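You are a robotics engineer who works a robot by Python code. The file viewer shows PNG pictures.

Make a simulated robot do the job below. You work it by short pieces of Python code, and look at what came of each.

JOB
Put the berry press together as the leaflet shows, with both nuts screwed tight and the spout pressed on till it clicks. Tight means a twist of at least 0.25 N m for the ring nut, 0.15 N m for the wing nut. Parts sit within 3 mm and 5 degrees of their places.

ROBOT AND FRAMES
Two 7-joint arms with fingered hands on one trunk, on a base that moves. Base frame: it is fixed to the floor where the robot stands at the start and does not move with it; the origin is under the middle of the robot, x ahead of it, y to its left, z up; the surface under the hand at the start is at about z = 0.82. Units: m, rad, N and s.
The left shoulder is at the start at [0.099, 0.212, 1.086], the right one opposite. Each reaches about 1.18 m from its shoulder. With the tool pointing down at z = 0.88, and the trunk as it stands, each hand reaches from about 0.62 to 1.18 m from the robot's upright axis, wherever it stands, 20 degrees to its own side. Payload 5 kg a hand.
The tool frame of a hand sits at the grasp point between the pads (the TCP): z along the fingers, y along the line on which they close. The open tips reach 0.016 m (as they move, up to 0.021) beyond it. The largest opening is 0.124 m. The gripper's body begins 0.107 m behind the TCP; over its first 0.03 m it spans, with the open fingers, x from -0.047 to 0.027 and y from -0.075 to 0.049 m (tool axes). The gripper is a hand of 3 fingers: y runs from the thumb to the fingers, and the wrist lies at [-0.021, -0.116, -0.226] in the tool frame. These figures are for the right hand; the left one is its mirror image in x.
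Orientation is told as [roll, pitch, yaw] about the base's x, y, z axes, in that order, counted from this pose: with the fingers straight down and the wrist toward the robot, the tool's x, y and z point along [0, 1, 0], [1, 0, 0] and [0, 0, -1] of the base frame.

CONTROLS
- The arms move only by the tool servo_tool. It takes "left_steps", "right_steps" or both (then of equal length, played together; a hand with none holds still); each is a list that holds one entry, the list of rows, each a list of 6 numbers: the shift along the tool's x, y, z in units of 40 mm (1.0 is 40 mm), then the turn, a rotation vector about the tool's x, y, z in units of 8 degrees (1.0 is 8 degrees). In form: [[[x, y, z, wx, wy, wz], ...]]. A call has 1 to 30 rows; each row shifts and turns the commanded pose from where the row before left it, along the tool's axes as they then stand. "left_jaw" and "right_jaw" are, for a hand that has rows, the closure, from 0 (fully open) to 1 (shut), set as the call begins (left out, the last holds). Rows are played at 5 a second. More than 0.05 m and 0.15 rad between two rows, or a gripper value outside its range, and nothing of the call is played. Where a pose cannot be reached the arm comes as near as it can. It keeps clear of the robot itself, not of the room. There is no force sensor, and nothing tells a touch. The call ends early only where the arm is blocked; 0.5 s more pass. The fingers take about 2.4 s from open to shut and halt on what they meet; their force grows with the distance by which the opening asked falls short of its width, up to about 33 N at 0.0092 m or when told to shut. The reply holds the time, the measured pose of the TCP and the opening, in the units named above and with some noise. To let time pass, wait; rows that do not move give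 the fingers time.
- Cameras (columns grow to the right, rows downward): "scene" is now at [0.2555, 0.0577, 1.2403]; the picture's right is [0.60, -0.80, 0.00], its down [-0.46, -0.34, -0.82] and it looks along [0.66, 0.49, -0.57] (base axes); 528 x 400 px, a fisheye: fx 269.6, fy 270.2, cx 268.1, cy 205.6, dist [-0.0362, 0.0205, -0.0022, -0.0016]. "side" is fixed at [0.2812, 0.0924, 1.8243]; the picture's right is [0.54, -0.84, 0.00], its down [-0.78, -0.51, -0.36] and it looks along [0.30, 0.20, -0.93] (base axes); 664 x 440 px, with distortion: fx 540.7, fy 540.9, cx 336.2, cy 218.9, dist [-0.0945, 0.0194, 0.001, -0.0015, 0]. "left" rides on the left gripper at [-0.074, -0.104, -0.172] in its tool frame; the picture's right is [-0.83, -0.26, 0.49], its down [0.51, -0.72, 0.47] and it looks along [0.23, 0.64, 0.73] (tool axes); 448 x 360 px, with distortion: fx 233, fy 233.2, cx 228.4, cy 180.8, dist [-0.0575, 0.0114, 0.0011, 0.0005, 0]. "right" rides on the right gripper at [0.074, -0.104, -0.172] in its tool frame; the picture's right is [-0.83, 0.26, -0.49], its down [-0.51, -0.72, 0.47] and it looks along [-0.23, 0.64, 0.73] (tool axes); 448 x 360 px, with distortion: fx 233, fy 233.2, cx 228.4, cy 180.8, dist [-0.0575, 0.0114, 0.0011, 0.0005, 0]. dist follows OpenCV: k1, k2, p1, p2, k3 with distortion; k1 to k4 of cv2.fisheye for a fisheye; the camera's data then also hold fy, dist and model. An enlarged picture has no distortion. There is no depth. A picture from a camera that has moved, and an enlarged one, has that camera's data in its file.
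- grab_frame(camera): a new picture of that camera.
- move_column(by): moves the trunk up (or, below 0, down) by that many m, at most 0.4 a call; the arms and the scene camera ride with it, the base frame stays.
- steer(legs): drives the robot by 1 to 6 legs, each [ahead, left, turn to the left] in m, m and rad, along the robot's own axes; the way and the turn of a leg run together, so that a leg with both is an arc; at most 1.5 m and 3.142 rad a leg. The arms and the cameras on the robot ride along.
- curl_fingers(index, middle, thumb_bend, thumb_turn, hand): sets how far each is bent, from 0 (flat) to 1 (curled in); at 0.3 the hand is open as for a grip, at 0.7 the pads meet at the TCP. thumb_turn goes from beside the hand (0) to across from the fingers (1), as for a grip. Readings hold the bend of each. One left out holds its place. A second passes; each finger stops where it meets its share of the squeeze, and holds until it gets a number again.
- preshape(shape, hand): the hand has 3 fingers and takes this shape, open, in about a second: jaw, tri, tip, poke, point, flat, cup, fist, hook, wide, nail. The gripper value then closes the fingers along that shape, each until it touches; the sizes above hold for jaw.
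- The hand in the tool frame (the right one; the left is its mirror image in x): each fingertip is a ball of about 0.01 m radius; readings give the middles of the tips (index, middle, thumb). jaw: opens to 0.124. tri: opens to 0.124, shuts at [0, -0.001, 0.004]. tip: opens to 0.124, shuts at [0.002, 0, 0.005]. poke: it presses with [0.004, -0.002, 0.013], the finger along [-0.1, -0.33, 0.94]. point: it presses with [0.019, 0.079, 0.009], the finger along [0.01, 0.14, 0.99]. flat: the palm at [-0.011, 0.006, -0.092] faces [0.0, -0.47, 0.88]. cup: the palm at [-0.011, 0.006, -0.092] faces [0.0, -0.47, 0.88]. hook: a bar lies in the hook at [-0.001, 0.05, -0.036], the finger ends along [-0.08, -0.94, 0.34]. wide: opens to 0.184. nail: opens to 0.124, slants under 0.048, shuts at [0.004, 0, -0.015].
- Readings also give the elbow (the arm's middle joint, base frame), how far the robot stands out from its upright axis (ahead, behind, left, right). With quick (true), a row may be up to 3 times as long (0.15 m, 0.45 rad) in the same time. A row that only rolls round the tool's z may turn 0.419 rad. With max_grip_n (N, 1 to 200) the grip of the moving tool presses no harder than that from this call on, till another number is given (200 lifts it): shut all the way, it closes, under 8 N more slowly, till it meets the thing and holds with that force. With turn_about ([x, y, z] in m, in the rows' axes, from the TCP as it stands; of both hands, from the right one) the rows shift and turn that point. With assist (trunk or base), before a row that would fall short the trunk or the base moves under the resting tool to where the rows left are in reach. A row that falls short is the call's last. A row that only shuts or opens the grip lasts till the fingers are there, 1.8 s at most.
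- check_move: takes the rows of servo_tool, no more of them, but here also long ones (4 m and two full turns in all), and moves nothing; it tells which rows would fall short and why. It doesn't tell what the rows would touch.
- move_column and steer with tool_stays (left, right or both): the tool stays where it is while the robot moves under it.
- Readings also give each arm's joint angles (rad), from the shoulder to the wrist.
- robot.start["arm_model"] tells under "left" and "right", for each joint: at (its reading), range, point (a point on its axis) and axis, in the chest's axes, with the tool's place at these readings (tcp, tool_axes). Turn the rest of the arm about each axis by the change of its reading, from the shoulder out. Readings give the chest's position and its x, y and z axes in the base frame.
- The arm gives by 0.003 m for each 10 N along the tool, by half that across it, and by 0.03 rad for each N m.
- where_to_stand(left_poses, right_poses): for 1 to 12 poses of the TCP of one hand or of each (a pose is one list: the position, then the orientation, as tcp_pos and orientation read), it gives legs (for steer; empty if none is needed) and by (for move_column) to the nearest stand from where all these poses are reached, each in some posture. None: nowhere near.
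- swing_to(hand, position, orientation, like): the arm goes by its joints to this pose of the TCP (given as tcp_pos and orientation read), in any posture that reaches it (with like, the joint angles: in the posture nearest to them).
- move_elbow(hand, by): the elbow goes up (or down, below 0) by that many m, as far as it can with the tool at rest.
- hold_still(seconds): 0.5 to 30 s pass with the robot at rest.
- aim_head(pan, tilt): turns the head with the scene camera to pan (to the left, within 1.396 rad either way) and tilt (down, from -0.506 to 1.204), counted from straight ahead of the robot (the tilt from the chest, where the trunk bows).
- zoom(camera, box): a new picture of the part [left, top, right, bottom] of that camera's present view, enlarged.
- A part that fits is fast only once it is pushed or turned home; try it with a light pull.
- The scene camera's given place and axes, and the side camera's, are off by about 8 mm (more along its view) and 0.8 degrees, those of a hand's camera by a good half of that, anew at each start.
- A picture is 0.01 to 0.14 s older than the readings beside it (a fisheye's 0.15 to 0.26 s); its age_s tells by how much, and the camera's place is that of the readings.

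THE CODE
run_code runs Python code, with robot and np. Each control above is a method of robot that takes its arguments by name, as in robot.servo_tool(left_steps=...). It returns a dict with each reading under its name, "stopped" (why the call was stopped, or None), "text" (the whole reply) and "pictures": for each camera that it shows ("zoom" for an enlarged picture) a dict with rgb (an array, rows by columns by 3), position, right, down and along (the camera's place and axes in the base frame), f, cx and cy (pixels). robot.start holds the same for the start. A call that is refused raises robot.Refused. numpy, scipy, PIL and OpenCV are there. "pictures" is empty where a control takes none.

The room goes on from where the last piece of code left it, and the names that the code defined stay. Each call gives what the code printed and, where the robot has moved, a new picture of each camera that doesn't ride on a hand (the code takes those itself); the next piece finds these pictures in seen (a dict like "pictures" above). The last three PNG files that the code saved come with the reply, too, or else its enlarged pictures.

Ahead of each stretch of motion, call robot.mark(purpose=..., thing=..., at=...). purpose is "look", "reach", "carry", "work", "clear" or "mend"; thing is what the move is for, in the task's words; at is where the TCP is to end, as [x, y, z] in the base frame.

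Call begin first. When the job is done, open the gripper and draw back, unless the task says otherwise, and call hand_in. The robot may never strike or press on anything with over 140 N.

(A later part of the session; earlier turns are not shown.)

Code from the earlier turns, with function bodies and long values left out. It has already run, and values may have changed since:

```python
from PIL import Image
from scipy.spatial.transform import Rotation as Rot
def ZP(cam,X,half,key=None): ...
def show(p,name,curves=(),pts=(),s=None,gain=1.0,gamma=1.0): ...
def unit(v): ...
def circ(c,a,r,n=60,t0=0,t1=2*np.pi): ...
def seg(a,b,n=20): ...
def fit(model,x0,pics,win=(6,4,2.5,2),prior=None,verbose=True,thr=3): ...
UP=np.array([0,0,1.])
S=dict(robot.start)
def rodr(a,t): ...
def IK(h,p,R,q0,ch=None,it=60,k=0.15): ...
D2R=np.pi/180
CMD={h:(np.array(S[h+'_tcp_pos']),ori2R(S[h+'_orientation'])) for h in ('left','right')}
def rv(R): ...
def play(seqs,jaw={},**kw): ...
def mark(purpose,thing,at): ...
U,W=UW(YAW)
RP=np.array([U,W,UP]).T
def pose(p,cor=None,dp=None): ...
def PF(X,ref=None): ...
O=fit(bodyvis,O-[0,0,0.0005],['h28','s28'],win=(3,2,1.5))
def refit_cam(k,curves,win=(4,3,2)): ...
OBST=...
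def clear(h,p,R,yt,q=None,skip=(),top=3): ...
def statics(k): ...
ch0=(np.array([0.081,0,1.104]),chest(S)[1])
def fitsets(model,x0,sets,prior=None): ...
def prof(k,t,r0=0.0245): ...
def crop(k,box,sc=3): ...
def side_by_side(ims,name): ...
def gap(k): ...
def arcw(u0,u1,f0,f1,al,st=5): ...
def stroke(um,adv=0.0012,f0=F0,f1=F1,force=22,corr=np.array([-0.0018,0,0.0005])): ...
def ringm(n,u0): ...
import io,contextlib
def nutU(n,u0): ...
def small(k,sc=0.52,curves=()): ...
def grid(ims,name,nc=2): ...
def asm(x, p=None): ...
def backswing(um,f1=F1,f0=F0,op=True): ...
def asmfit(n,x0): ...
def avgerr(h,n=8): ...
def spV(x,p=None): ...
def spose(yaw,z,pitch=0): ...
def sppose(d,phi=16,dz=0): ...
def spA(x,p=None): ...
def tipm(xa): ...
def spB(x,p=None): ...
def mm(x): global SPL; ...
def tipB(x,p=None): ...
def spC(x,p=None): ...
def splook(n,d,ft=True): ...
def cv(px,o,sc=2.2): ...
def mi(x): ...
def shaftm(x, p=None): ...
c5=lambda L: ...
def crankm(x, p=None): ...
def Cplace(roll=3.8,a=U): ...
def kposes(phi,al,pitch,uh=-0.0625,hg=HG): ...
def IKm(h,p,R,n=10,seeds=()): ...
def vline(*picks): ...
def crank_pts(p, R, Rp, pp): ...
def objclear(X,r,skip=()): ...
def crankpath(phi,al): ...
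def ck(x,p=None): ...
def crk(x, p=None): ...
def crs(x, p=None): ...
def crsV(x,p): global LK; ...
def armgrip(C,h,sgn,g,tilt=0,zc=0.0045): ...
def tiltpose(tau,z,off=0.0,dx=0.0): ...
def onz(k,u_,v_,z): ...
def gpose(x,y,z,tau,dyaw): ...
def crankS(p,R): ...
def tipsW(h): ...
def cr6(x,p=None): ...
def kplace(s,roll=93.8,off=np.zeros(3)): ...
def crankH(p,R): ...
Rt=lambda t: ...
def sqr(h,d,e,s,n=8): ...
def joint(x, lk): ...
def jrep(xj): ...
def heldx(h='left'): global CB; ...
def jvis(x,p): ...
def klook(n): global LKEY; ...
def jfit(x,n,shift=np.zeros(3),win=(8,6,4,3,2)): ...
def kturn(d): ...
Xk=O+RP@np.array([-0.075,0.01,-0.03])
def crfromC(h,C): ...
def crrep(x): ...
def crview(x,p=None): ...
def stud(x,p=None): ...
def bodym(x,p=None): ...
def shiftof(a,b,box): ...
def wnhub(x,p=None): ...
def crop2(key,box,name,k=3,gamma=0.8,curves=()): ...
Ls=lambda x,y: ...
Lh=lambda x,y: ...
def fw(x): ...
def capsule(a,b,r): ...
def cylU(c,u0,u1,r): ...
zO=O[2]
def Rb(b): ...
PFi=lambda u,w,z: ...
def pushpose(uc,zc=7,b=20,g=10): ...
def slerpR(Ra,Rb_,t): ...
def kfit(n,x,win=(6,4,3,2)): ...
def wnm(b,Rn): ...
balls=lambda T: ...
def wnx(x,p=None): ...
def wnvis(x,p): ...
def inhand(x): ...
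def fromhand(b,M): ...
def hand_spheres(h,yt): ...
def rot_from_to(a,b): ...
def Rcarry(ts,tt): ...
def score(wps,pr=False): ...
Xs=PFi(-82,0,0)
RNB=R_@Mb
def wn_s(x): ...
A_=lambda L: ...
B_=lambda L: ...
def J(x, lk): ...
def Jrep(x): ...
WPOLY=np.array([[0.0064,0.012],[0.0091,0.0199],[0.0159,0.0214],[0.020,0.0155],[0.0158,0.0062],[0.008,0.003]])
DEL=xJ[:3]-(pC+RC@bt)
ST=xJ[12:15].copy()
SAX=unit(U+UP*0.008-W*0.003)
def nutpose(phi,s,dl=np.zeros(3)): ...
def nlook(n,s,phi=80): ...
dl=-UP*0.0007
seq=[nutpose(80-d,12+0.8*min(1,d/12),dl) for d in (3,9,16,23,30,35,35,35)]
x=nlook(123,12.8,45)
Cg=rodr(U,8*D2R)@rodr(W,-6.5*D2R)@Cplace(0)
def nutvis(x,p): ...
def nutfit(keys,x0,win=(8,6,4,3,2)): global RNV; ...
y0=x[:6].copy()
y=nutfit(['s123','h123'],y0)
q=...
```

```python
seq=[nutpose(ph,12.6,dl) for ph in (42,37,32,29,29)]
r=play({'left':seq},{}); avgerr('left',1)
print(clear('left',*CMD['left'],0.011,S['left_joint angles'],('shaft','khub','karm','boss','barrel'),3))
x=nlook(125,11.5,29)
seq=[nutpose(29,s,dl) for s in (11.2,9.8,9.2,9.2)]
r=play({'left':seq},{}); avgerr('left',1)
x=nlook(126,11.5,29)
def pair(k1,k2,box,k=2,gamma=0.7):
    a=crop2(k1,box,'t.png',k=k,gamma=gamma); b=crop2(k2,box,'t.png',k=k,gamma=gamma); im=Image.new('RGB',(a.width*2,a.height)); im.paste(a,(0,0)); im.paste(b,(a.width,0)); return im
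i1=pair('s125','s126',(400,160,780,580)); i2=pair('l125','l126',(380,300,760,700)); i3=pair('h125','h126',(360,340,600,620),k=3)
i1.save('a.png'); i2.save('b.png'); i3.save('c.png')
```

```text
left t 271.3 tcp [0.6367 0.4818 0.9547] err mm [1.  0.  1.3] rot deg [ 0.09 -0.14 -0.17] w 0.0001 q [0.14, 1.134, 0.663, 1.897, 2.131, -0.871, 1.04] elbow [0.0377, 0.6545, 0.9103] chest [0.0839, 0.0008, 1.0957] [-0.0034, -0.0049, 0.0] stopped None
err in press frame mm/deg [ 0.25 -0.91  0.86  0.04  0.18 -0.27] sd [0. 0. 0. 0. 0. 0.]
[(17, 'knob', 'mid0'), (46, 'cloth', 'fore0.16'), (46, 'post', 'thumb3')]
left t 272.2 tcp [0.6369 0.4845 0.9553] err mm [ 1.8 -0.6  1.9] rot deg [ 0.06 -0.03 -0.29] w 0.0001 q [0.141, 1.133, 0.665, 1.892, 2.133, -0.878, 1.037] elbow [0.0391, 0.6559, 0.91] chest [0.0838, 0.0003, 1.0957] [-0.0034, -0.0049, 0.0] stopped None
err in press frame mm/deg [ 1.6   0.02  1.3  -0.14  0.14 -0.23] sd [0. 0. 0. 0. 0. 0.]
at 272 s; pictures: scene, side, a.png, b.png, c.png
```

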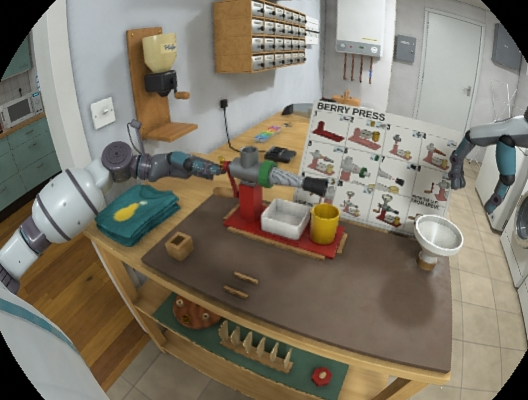

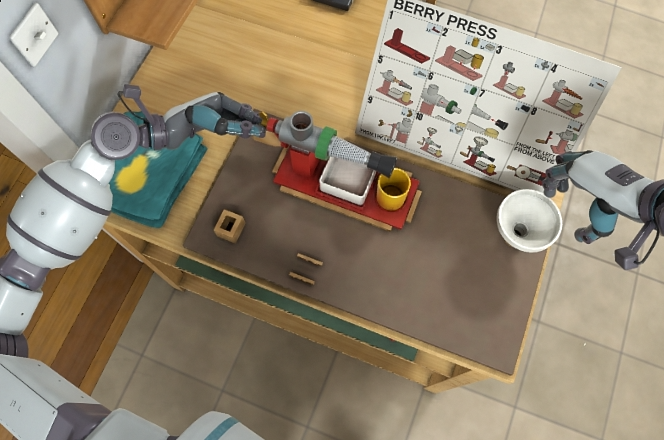

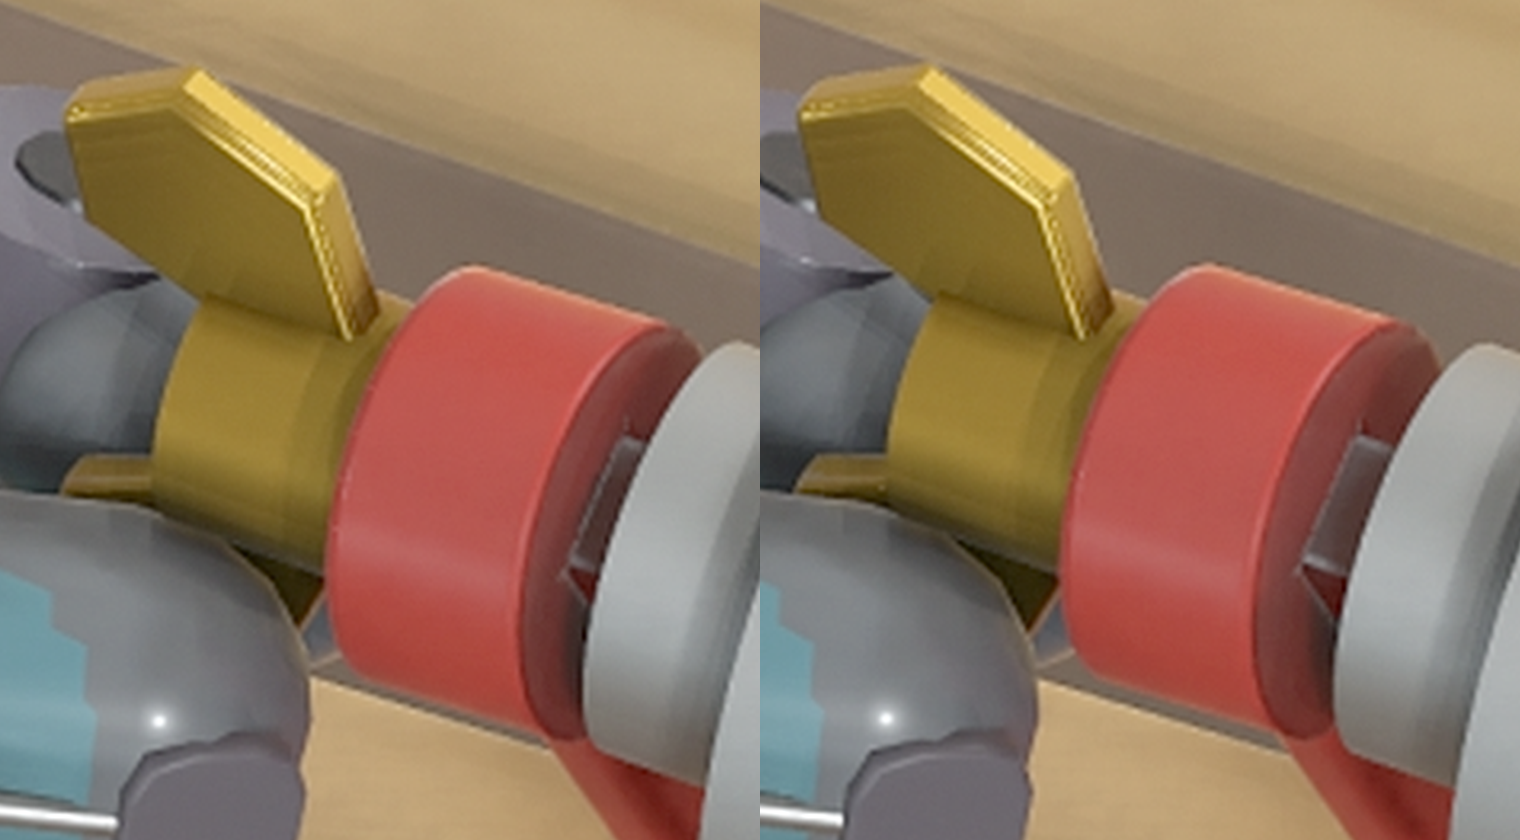

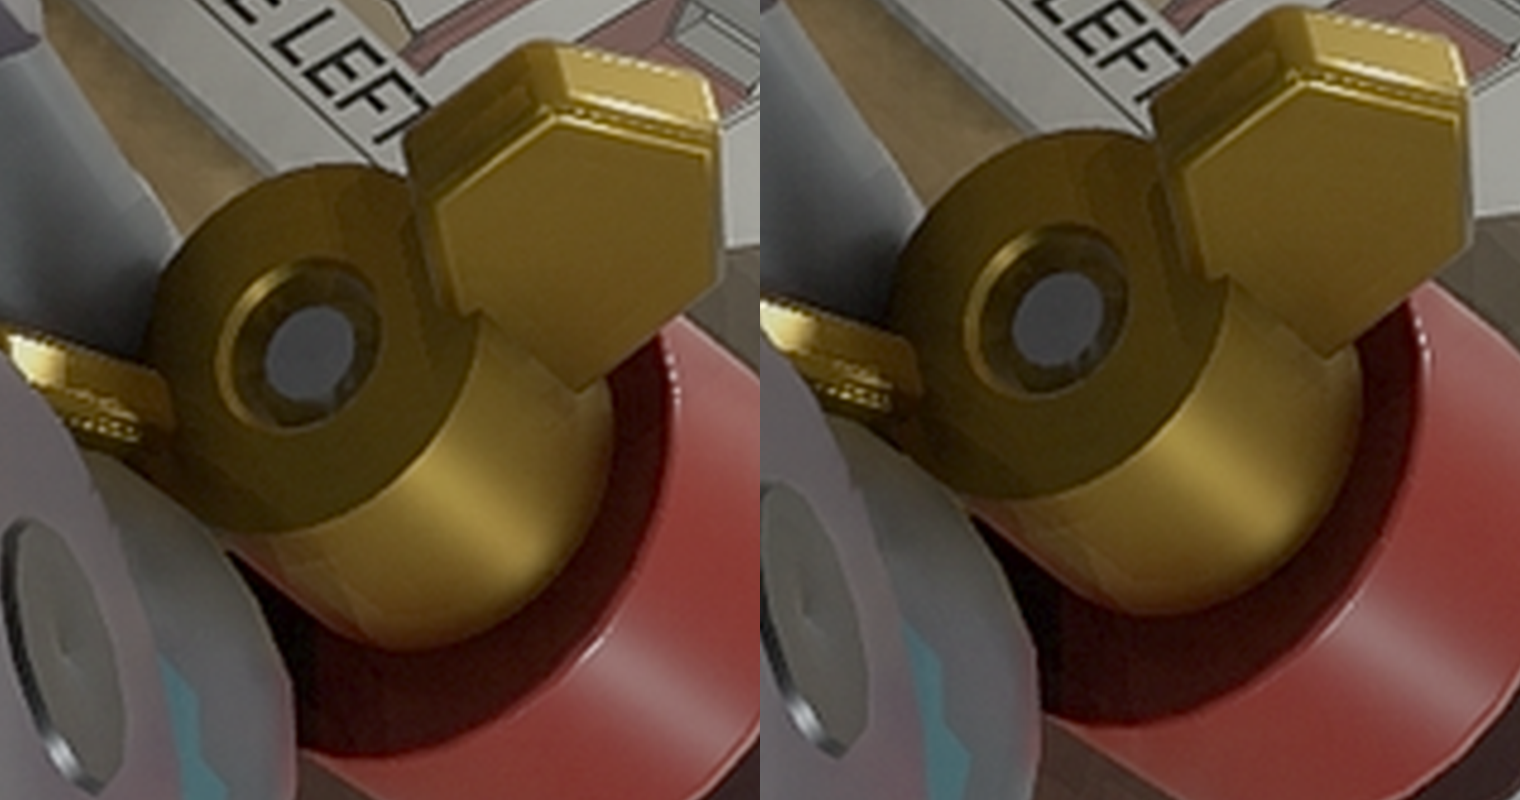

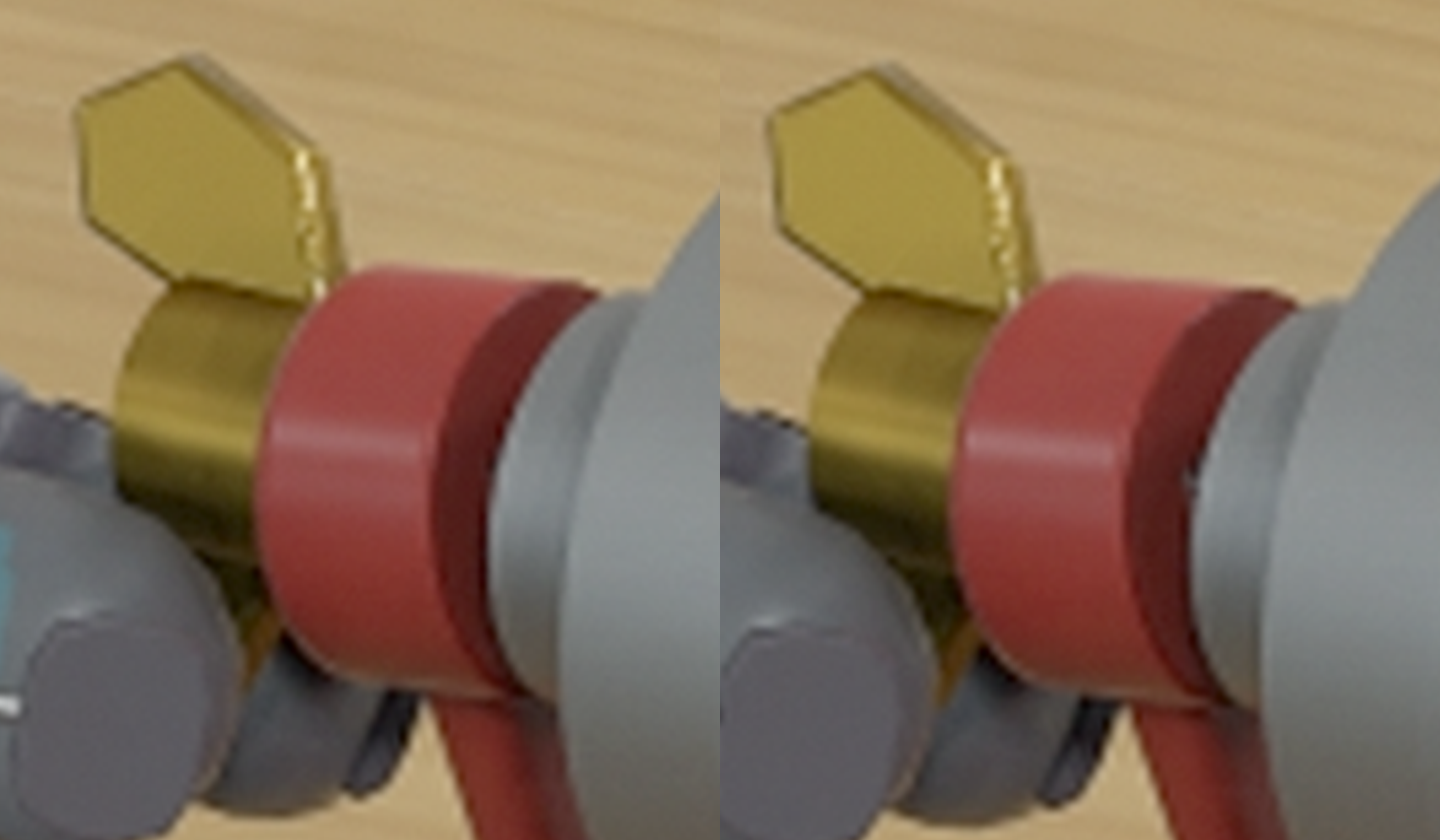

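```python
OBST['wdisc']=cylU((-0.0002,zO-0.0006),-0.0875,-0.069,0.020)
Ro=CMD['left'][1].copy(); TIP=np.array([-0.0015,0.0275,0.005])
def orb(a,rho=20.2,uc=-80.5,R=None,tip=None):
    R=Ro if R is None else R; tip=TIP if tip is None else tip
    c=ST+SAX*(uc+76.4)/1000+(W*np.cos(a*D2R)+UP*np.sin(a*D2R))*rho/1000
    return c-R@tip-DEL+dl,R
p_now=CMD['left'][0]+DEL-dl+Ro@TIP; rel=PF(p_now,ST); print(rel,np.hypot(*rel[1:]),np.degrees(np.arctan2(rel[2],rel[1])))
def thumbclear(p,R):
    sp,lab=hand_spheres('left',0.028); k=[i for i,l in enumerate(lab) if not l.startswith('idx')]; X=(p+DEL-dl+sp[k,:3]@R.T-np.r_[O[:2],0])@RP
    d=OBST['wdisc'](X)-sp[k,3]; return round(d.min()*1000),lab[k[d.argmin()]]
q=S['left_joint angles']
for a in range(-30,361,30):
    p,R=orb(a); q,e,m,pts=IK('left',p,R,q,ch0,it=10,k=0.012)
    print(a,round(m,2),np.round(pts[3],2),clear('left',p+DEL-dl,R,0.028,q,('wdisc','shaft'),4),thumbclear(p,R))
```

```text
[ -8.   16.7 -27. ] 31.747283348343366 -58.262441523419824
-30 0.62 [0.04 0.66 0.92] [(10, 'khub', 'idx2'), (14, 'karm', 'idx2'), (22, 'boss', 'idx2'), (30, 'barrel', 'thumb3')] (3, 'thumb3')
0 0.62 [0.04 0.66 0.93] [(11, 'khub', 'idx2'), (18, 'karm', 'idx2'), (22, 'boss', 'idx2'), (31, 'barrel', 'thumb3')] (7, 'thumb3')
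30 0.61 [0.04 0.66 0.93] [(11, 'khub', 'idx2'), (20, 'karm', 'idx2'), (22, 'boss', 'idx2'), (34, 'barrel', 'idx2')] (16, 'thumb3')
60 0.59 [0.04 0.66 0.93] [(11, 'khub', 'idx2'), (22, 'boss', 'idx2'), (22, 'karm', 'idx2'), (34, 'barrel', 'idx2')] (25, 'mid1')
90 0.57 [0.03 0.65 0.92] [(10, 'khub', 'idx2'), (22, 'boss', 'idx2'), (23, 'karm', 'idx2'), (34, 'barrel', 'idx2')] (26, 'mid1')
120 0.55 [0.02 0.65 0.91] [(10, 'khub', 'idx2'), (22, 'boss', 'idx2'), (22, 'karm', 'idx2'), (34, 'barrel', 'idx2')] (27, 'mid1')
150 0.54 [0.01 0.65 0.91] [(9, 'khub', 'idx2'), (19, 'karm', 'idx2'), (22, 'boss', 'idx2'), (34, 'barrel', 'idx2')] (28, 'mid1')
180 0.53 [0.01 0.64 0.9 ] [(9, 'khub', 'idx2'), (16, 'karm', 'idx2'), (22, 'boss', 'idx2'), (34, 'barrel', 'idx2')] (30, 'mid1')
210 0.54 [0.01 0.64 0.9 ] [(9, 'khub', 'idx2'), (13, 'karm', 'idx2'), (22, 'boss', 'idx2'), (34, 'barrel', 'idx2')] (31, 'mid1')
240 0.56 [0.01 0.64 0.9 ] [(9, 'khub', 'idx2'), (10, 'karm', 'idx2'), (22, 'boss', 'idx2'), (26, 'knob', 'mid0')] (28, 'thumb3')
270 0.58 [0.02 0.65 0.9 ] [(9, 'karm', 'idx2'), (9, 'khub', 'idx2'), (22, 'boss', 'idx2'), (22, 'knob', 'mid0')] (17, 'thumb3')
300 0.6 [0.03 0.65 0.91] [(10, 'khub', 'idx2'), (11, 'karm', 'idx2'), (22, 'boss', 'idx2'), (25, 'knob', 'mid0')] (8, 'thumb3')
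330 0.62 [0.04 0.65 0.92] [(10, 'khub', 'idx2'), (14, 'karm', 'idx2'), (22, 'boss', 'idx2'), (30, 'barrel', 'thumb3')] (3, 'thumb3')
360 0.62 [0.04 0.66 0.92] [(11, 'khub', 'idx2'), (18, 'karm', 'idx2'), (22, 'boss', 'idx2'), (31, 'barrel', 'thumb3')] (7, 'thumb3')
at 272 s; pictures: none, as the robot has not moved
```

```python
TIP=np.array([-0.0015,0.0284,0.005])
seq=[CMD['left']]*3+[orb(-48,29,-83),orb(-32,24.5,-82),orb(-14,21.5,-81)]+[orb(a) for a in np.arange(5,386,20)]+[orb(392,19.8)]*3
mark('work','wing nut',seq[-1][0])
r=play({'left':seq},{'left':0.66}); print(S['left_fingertips']); avgerr('left',1)
def olook(n,wa,s=12.5):
    ZP('side',Xs+U*0.008,0.04,'s%d'%n); ZP('scene',Xk,0.08,'h%d'%n); ZP('left',Xs+U*0.008,0.04,'l%d'%n)
    with contextlib.redirect_stdout(io.StringIO()): refit_cam('h%d'%n,statics(0)[5:])
    e=-(W*np.cos(wa*D2R)+UP*np.sin(wa*D2R)); Rn_=np.array([e,np.cross(-U,e),-U]).T; b=ST+SAX*s/1000
    T=[t+DEL for t in tipsW('left')]; print('index tip rel. stud tip',PF(T[0],ST))
    cs=wnm(b,Rn_)[4:]+[circ(b-U*0.0123,U,0.008,40)]+balls(T)
    show('s%d'%n,'a.png',cs,gamma=0.8); show('h%d'%n,'b.png',cs,gamma=0.8); show('l%d'%n,'c.png',gamma=0.7)
olook(127,32+36,11.5)
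```

```text
left t 279.6 tcp [0.6381 0.4798 0.9921] err mm [ 2.9 -1.3  0.8] rot deg [ 0.06 -0.03 -0.29] w 0.0424 q [0.148, 1.155, 0.707, 1.908, 2.121, -0.897, 1.107] elbow [0.0444, 0.6583, 0.9202] chest [0.0833, 0.0007, 1.0998] [-0.0034, -0.0049, 0.0] stopped None
[[-0.0012, 0.0316, 0.0045], [0.0119, -0.003, -0.0573], [0.0001, -0.0318, 0.0041]]
err in press frame mm/deg [ 1.22  0.15  0.06 -0.04  0.08 -0.23] sd [0. 0. 0. 0. 0. 0.]
index tip rel. stud tip [-3.2 20.8  8.4]
at 280 s; pictures: scene, side, a.png, b.png, c.png
```

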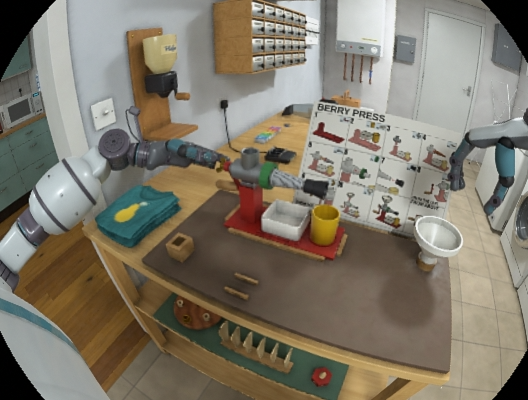

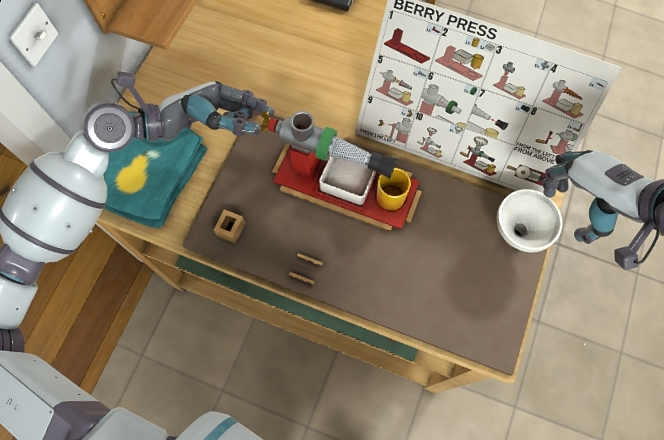

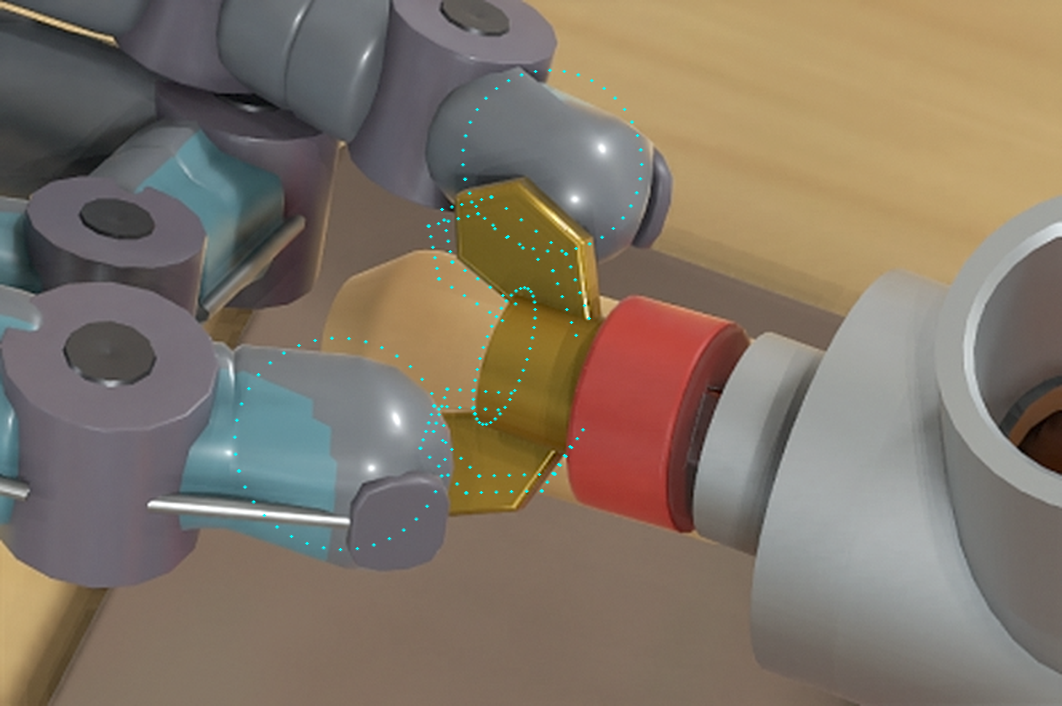

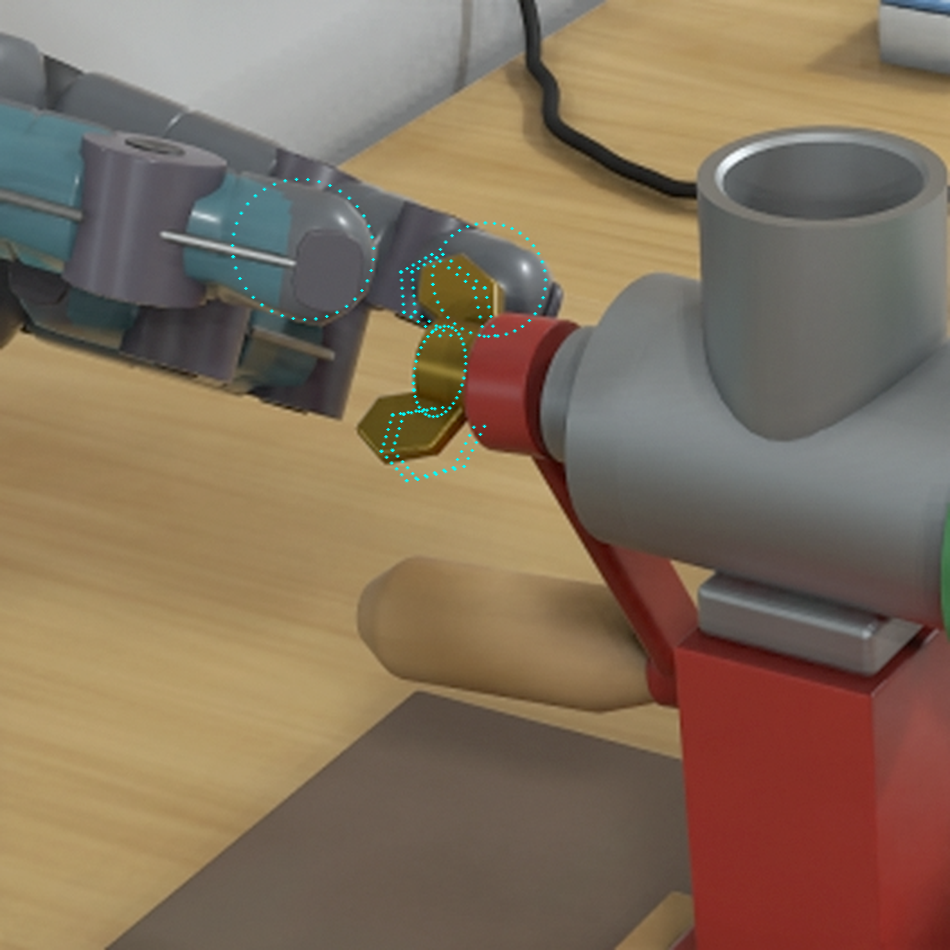

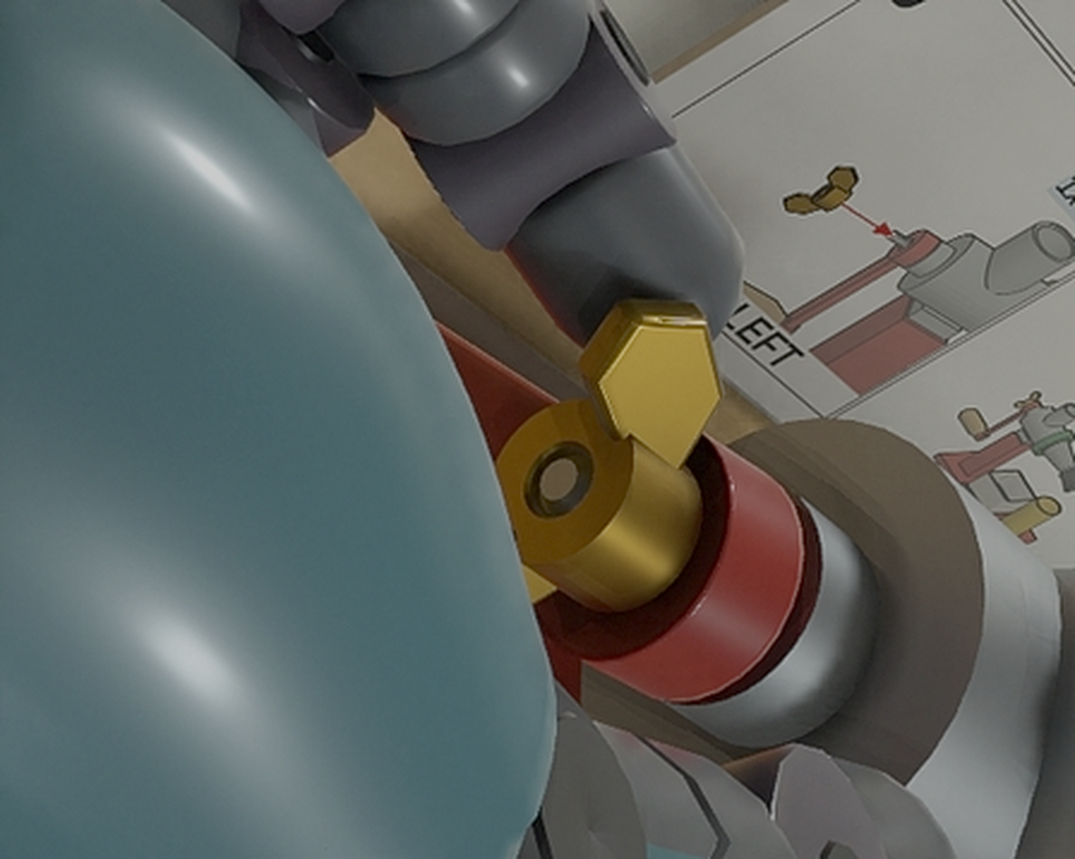

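```python
def wingx(wa,s):
    e=-(W*np.cos(wa*D2R)+UP*np.sin(wa*D2R)); Rn_=np.array([e,np.cross(-U,e),-U]).T; return np.r_[ST+SAX*s/1000,rv(Rn_@RNB.T)]
def nutvis(x,p):
    b=np.array(x[:3]); Rn_=Rot.from_rotvec(x[3:6]).as_matrix()@RNB; e,n,a=Rn_.T; o=pose(p)[0]
    v=RNV.T@unit(o-ST); out=[]; s=1 if v[1]>0 else -1
    for g in(1,-1): out.append(np.concatenate([seg(b-g*e*p_[0]+a*p_[1]+n*s*0.0016,b-g*e*q[0]+a*q[1]+n*s*0.0016,8) for p_,q in zip(WPOLY[:-1],WPOLY[1:])]))
    t0=np.arctan2(v[1],v[0]); t=t0+np.linspace(-0.9,0.9,16); out.append(b+a*0.0123+0.008*(np.outer(np.cos(t),e)+np.outer(np.sin(t),n)))
    return out
y=nutfit(['s127','h127'],wingx(44,12.3),win=(6,4,3,2))
x1=kfit(128,crfromC(PFi(-62.8,-0.5,-1),rodr(U,33*D2R)@rodr(W,-3*D2R)@Cplace(0)),win=(10,8,6,4,3,2))
show('s127','c.png',wnx(y),gamma=0.8)
```

```text
fit [ 0.6484  0.4672  0.9692  0.0497 -0.3935 -0.0089] med res 0.59 n 161
nut face rel. tip [12.6 -0.6  2.2] axis deg [-0.4  1.7] wing angle 46.6
fit [ 0.6481  0.4662  0.9685 -0.2609  1.0809 -0.0159] med res 0.51 n 318
hub outer [-63.   -1.4   0.8] axis in PF [0.998 0.005 0.06 ] tilt pitch/yaw deg 3.5 0.3 arm angle to far deg 30.8
at 280 s; pictures: a.png, b.png, c.png
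```

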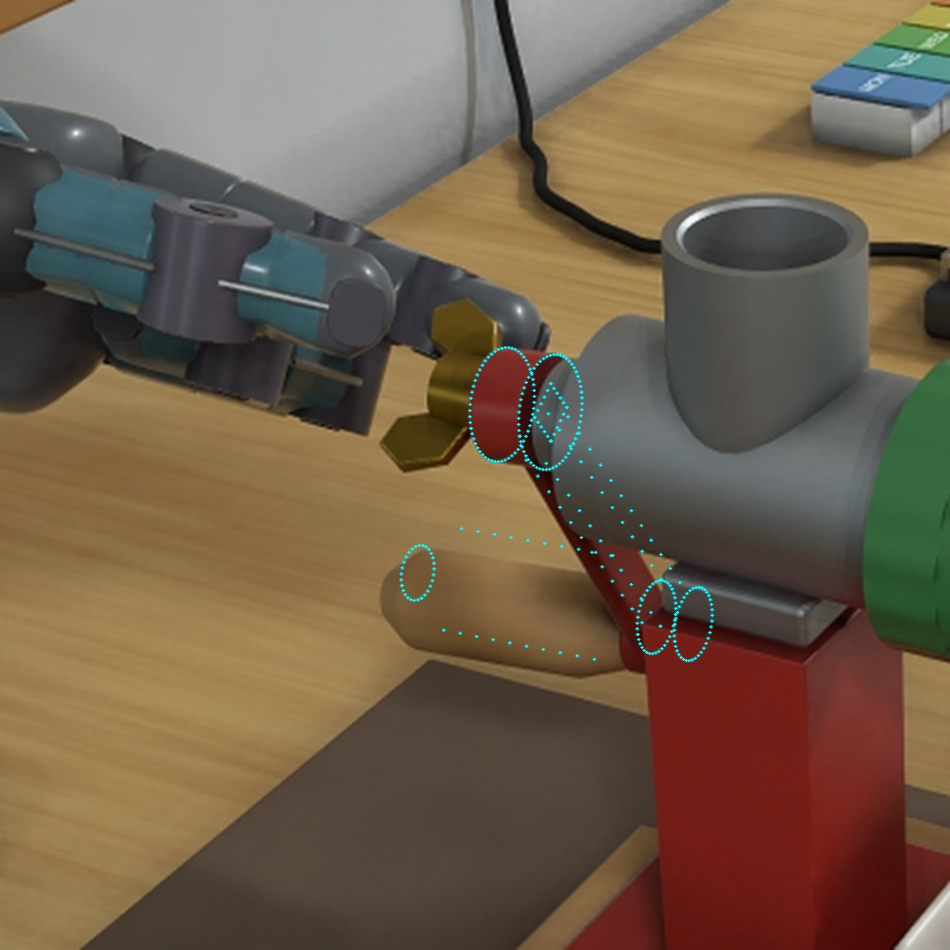

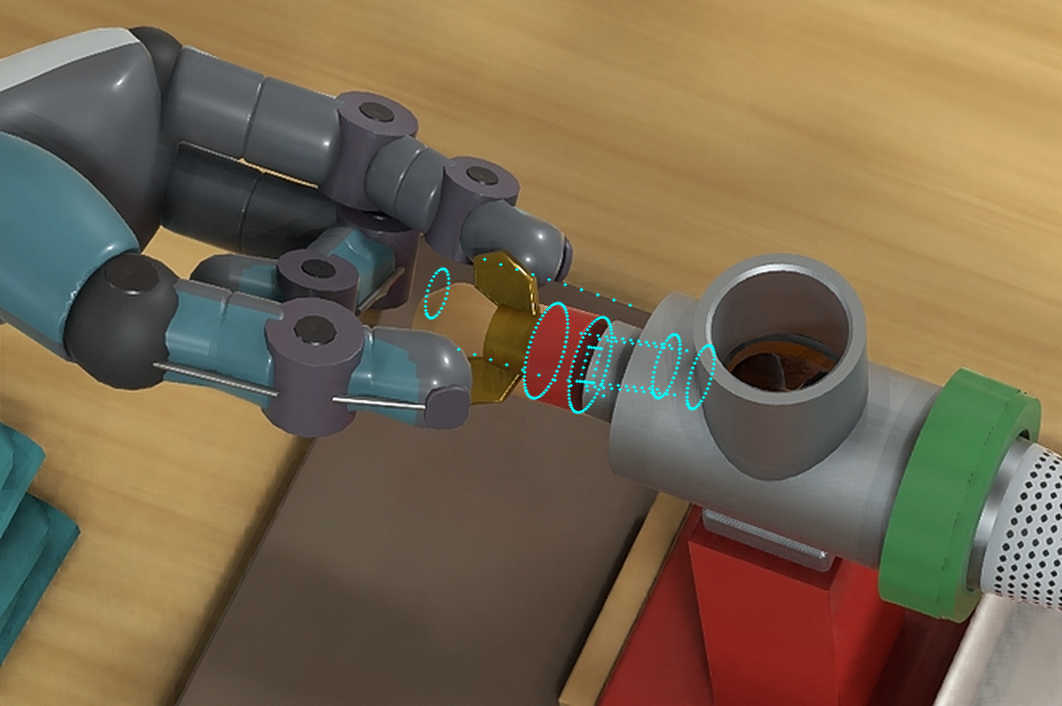

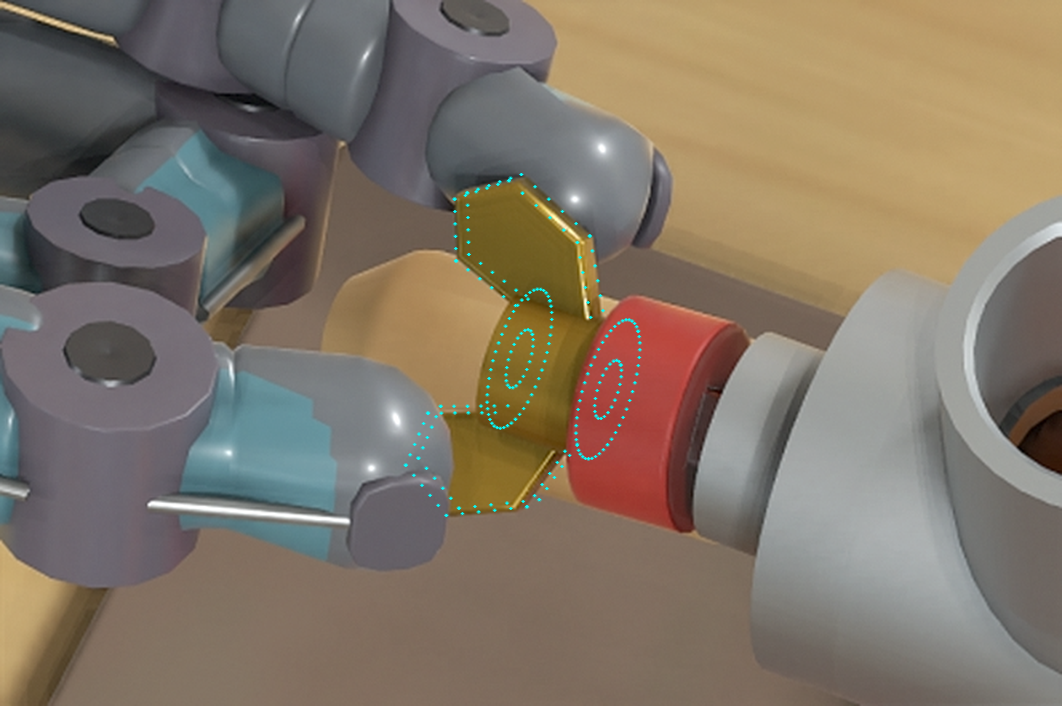

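```python
def kpts(x,sets):
    return fitsets(cr6,x,sets,prior=[.002]*3+[.2]*3)
sets=[('h128',3,[(381,600),(388,572),(392,630)]),('h128',[10,11],[(470,554),(550,566),(450,656),(540,671)]),('h128',0,[(470,410),(480,365),(476,445),(503,349)]),('h128',1,[(521,420),(530,375),(524,452)]),
('s128',[10,11],[(470,285)]),('s128',3,[(416,330),(422,305)]),('s128',0,[(526,365),(535,325),(552,304),(530,392)]),('s128',1,[(571,385),(580,340),(575,408)])]
with contextlib.redirect_stdout(io.StringIO()): x1=kpts(crfromC(PFi(-62.8,-1,0.5),rodr(U,27*D2R)@Cplace(0)),sets)
crrep(x1)
x1=fit(lambda x,p=None:[cr6(x)[i] for i in ((0,1,3,10,11) if p is None or p['cam']=='scene' else (0,1,3))],x1,['h128','s128'],win=(3,2),prior=[.001]*3+[.03]*3); crrep(x1)
show('h128','a.png',cr6(x1)); show('s128','b.png',cr6(x1))
pair('l126','l127',(400,300,860,720),k=1.6).save('c.png')
```

```text
hub outer [-63.   -2.    0.7] axis in PF [0.995 0.064 0.078] tilt pitch/yaw deg 4.5 3.7 arm angle to far deg 28.2
fit [ 0.6476  0.4663  0.9687 -0.2866  1.1457  0.0089] med res 0.34 n 228
hub outer [-63.1  -1.8   1. ] axis in PF [0.998 0.033 0.057] tilt pitch/yaw deg 3.3 1.9 arm angle to far deg 26.9
at 280 s; pictures: b.png, t.png, c.png
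```

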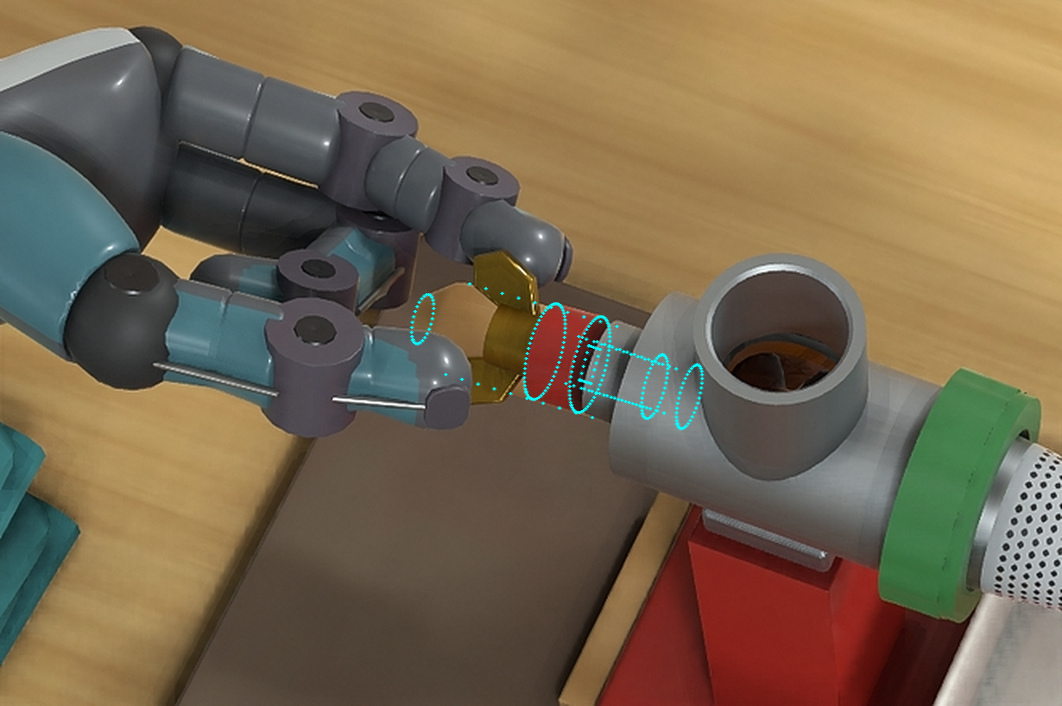

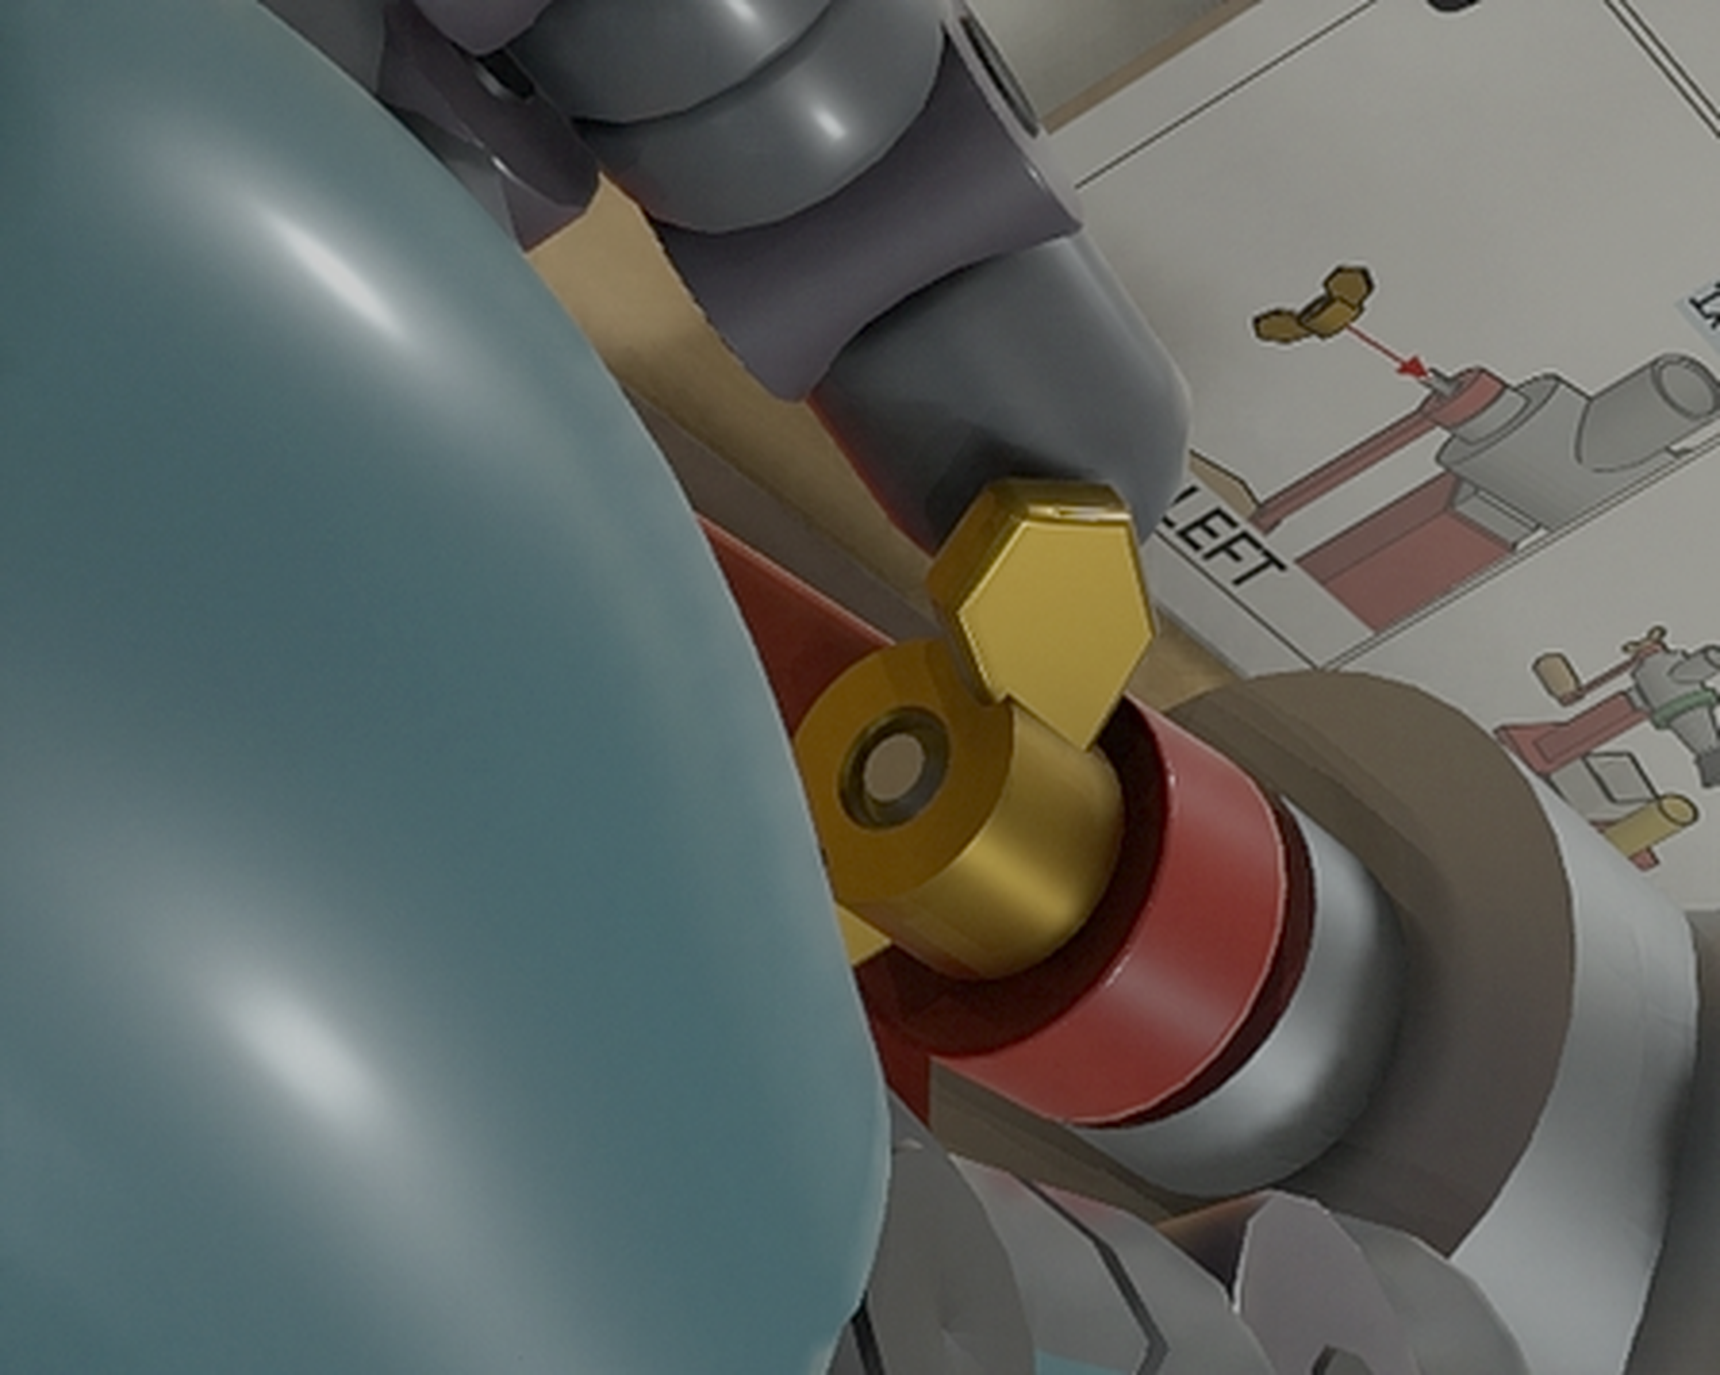

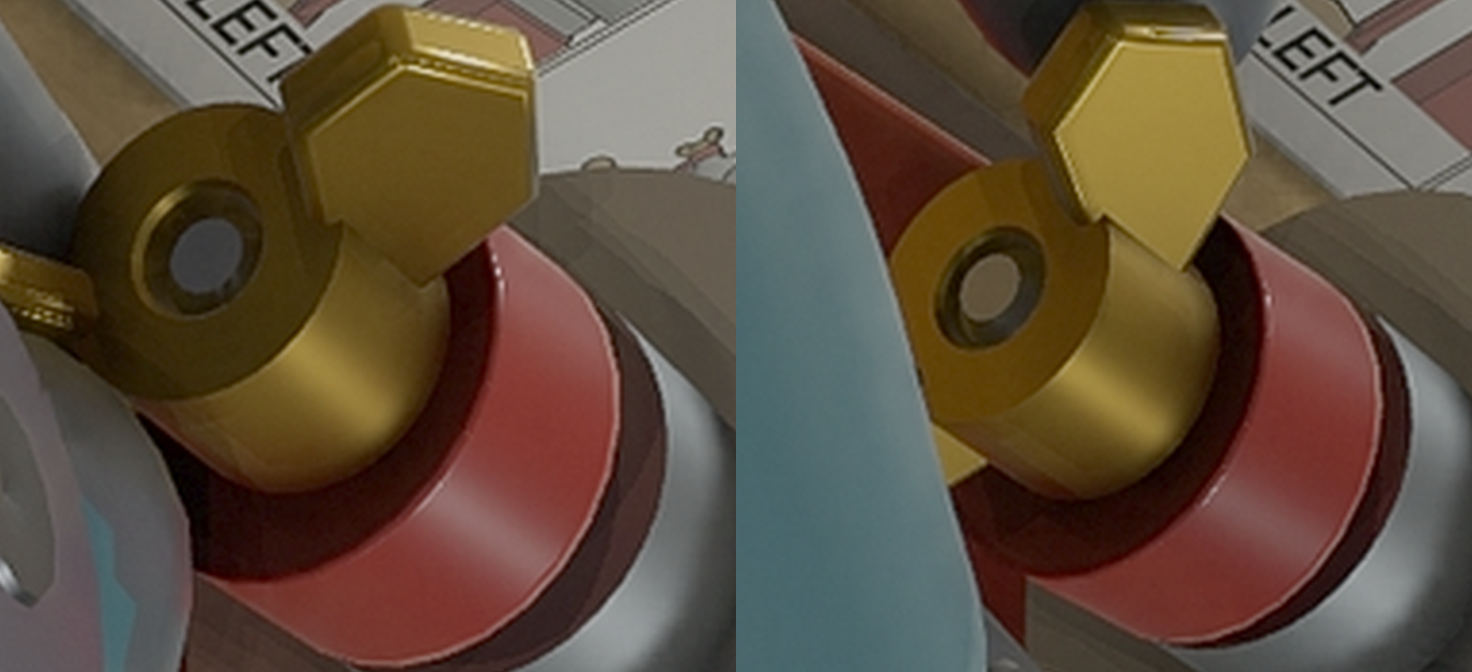

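```python
TIP=np.array([-0.0012,0.0316,0.0045]); dl=np.zeros(3)
seq=[orb(a,20.5,-81.5) for a in np.arange(36,257,20)]+[orb(266,20,-81.5)]*4
mark('work','wing nut',seq[-1][0])
r=play({'left':seq},{}); print(S['left_fingertips']); avgerr('left',1)
olook(129,266+27,13.2)
```

```text
left t 283.0 tcp [0.6156 0.4768 0.9637] err mm [ 0.9 -0.6  0.3] rot deg [ 0.06 -0.03 -0.29] w 0.0429 q [0.112, 1.087, 0.731, 1.946, 2.091, -0.911, 1.086] elbow [0.0219, 0.6477, 0.896] chest [0.0828, -0.0005, 1.098] [-0.0034, -0.0049, 0.0] stopped None
[[-0.0013, 0.0318, 0.0046], [0.0119, -0.003, -0.0573], [0.0001, -0.0318, 0.0041]]
err in press frame mm/deg [ 0.9  -0.85  2.03 -0.09  0.1  -0.2 ] sd [0. 0. 0. 0. 0. 0.]
index tip rel. stud tip [ -4.1  -1.2 -18.8]
at 283 s; pictures: scene, side, a.png, b.png, c.png
```

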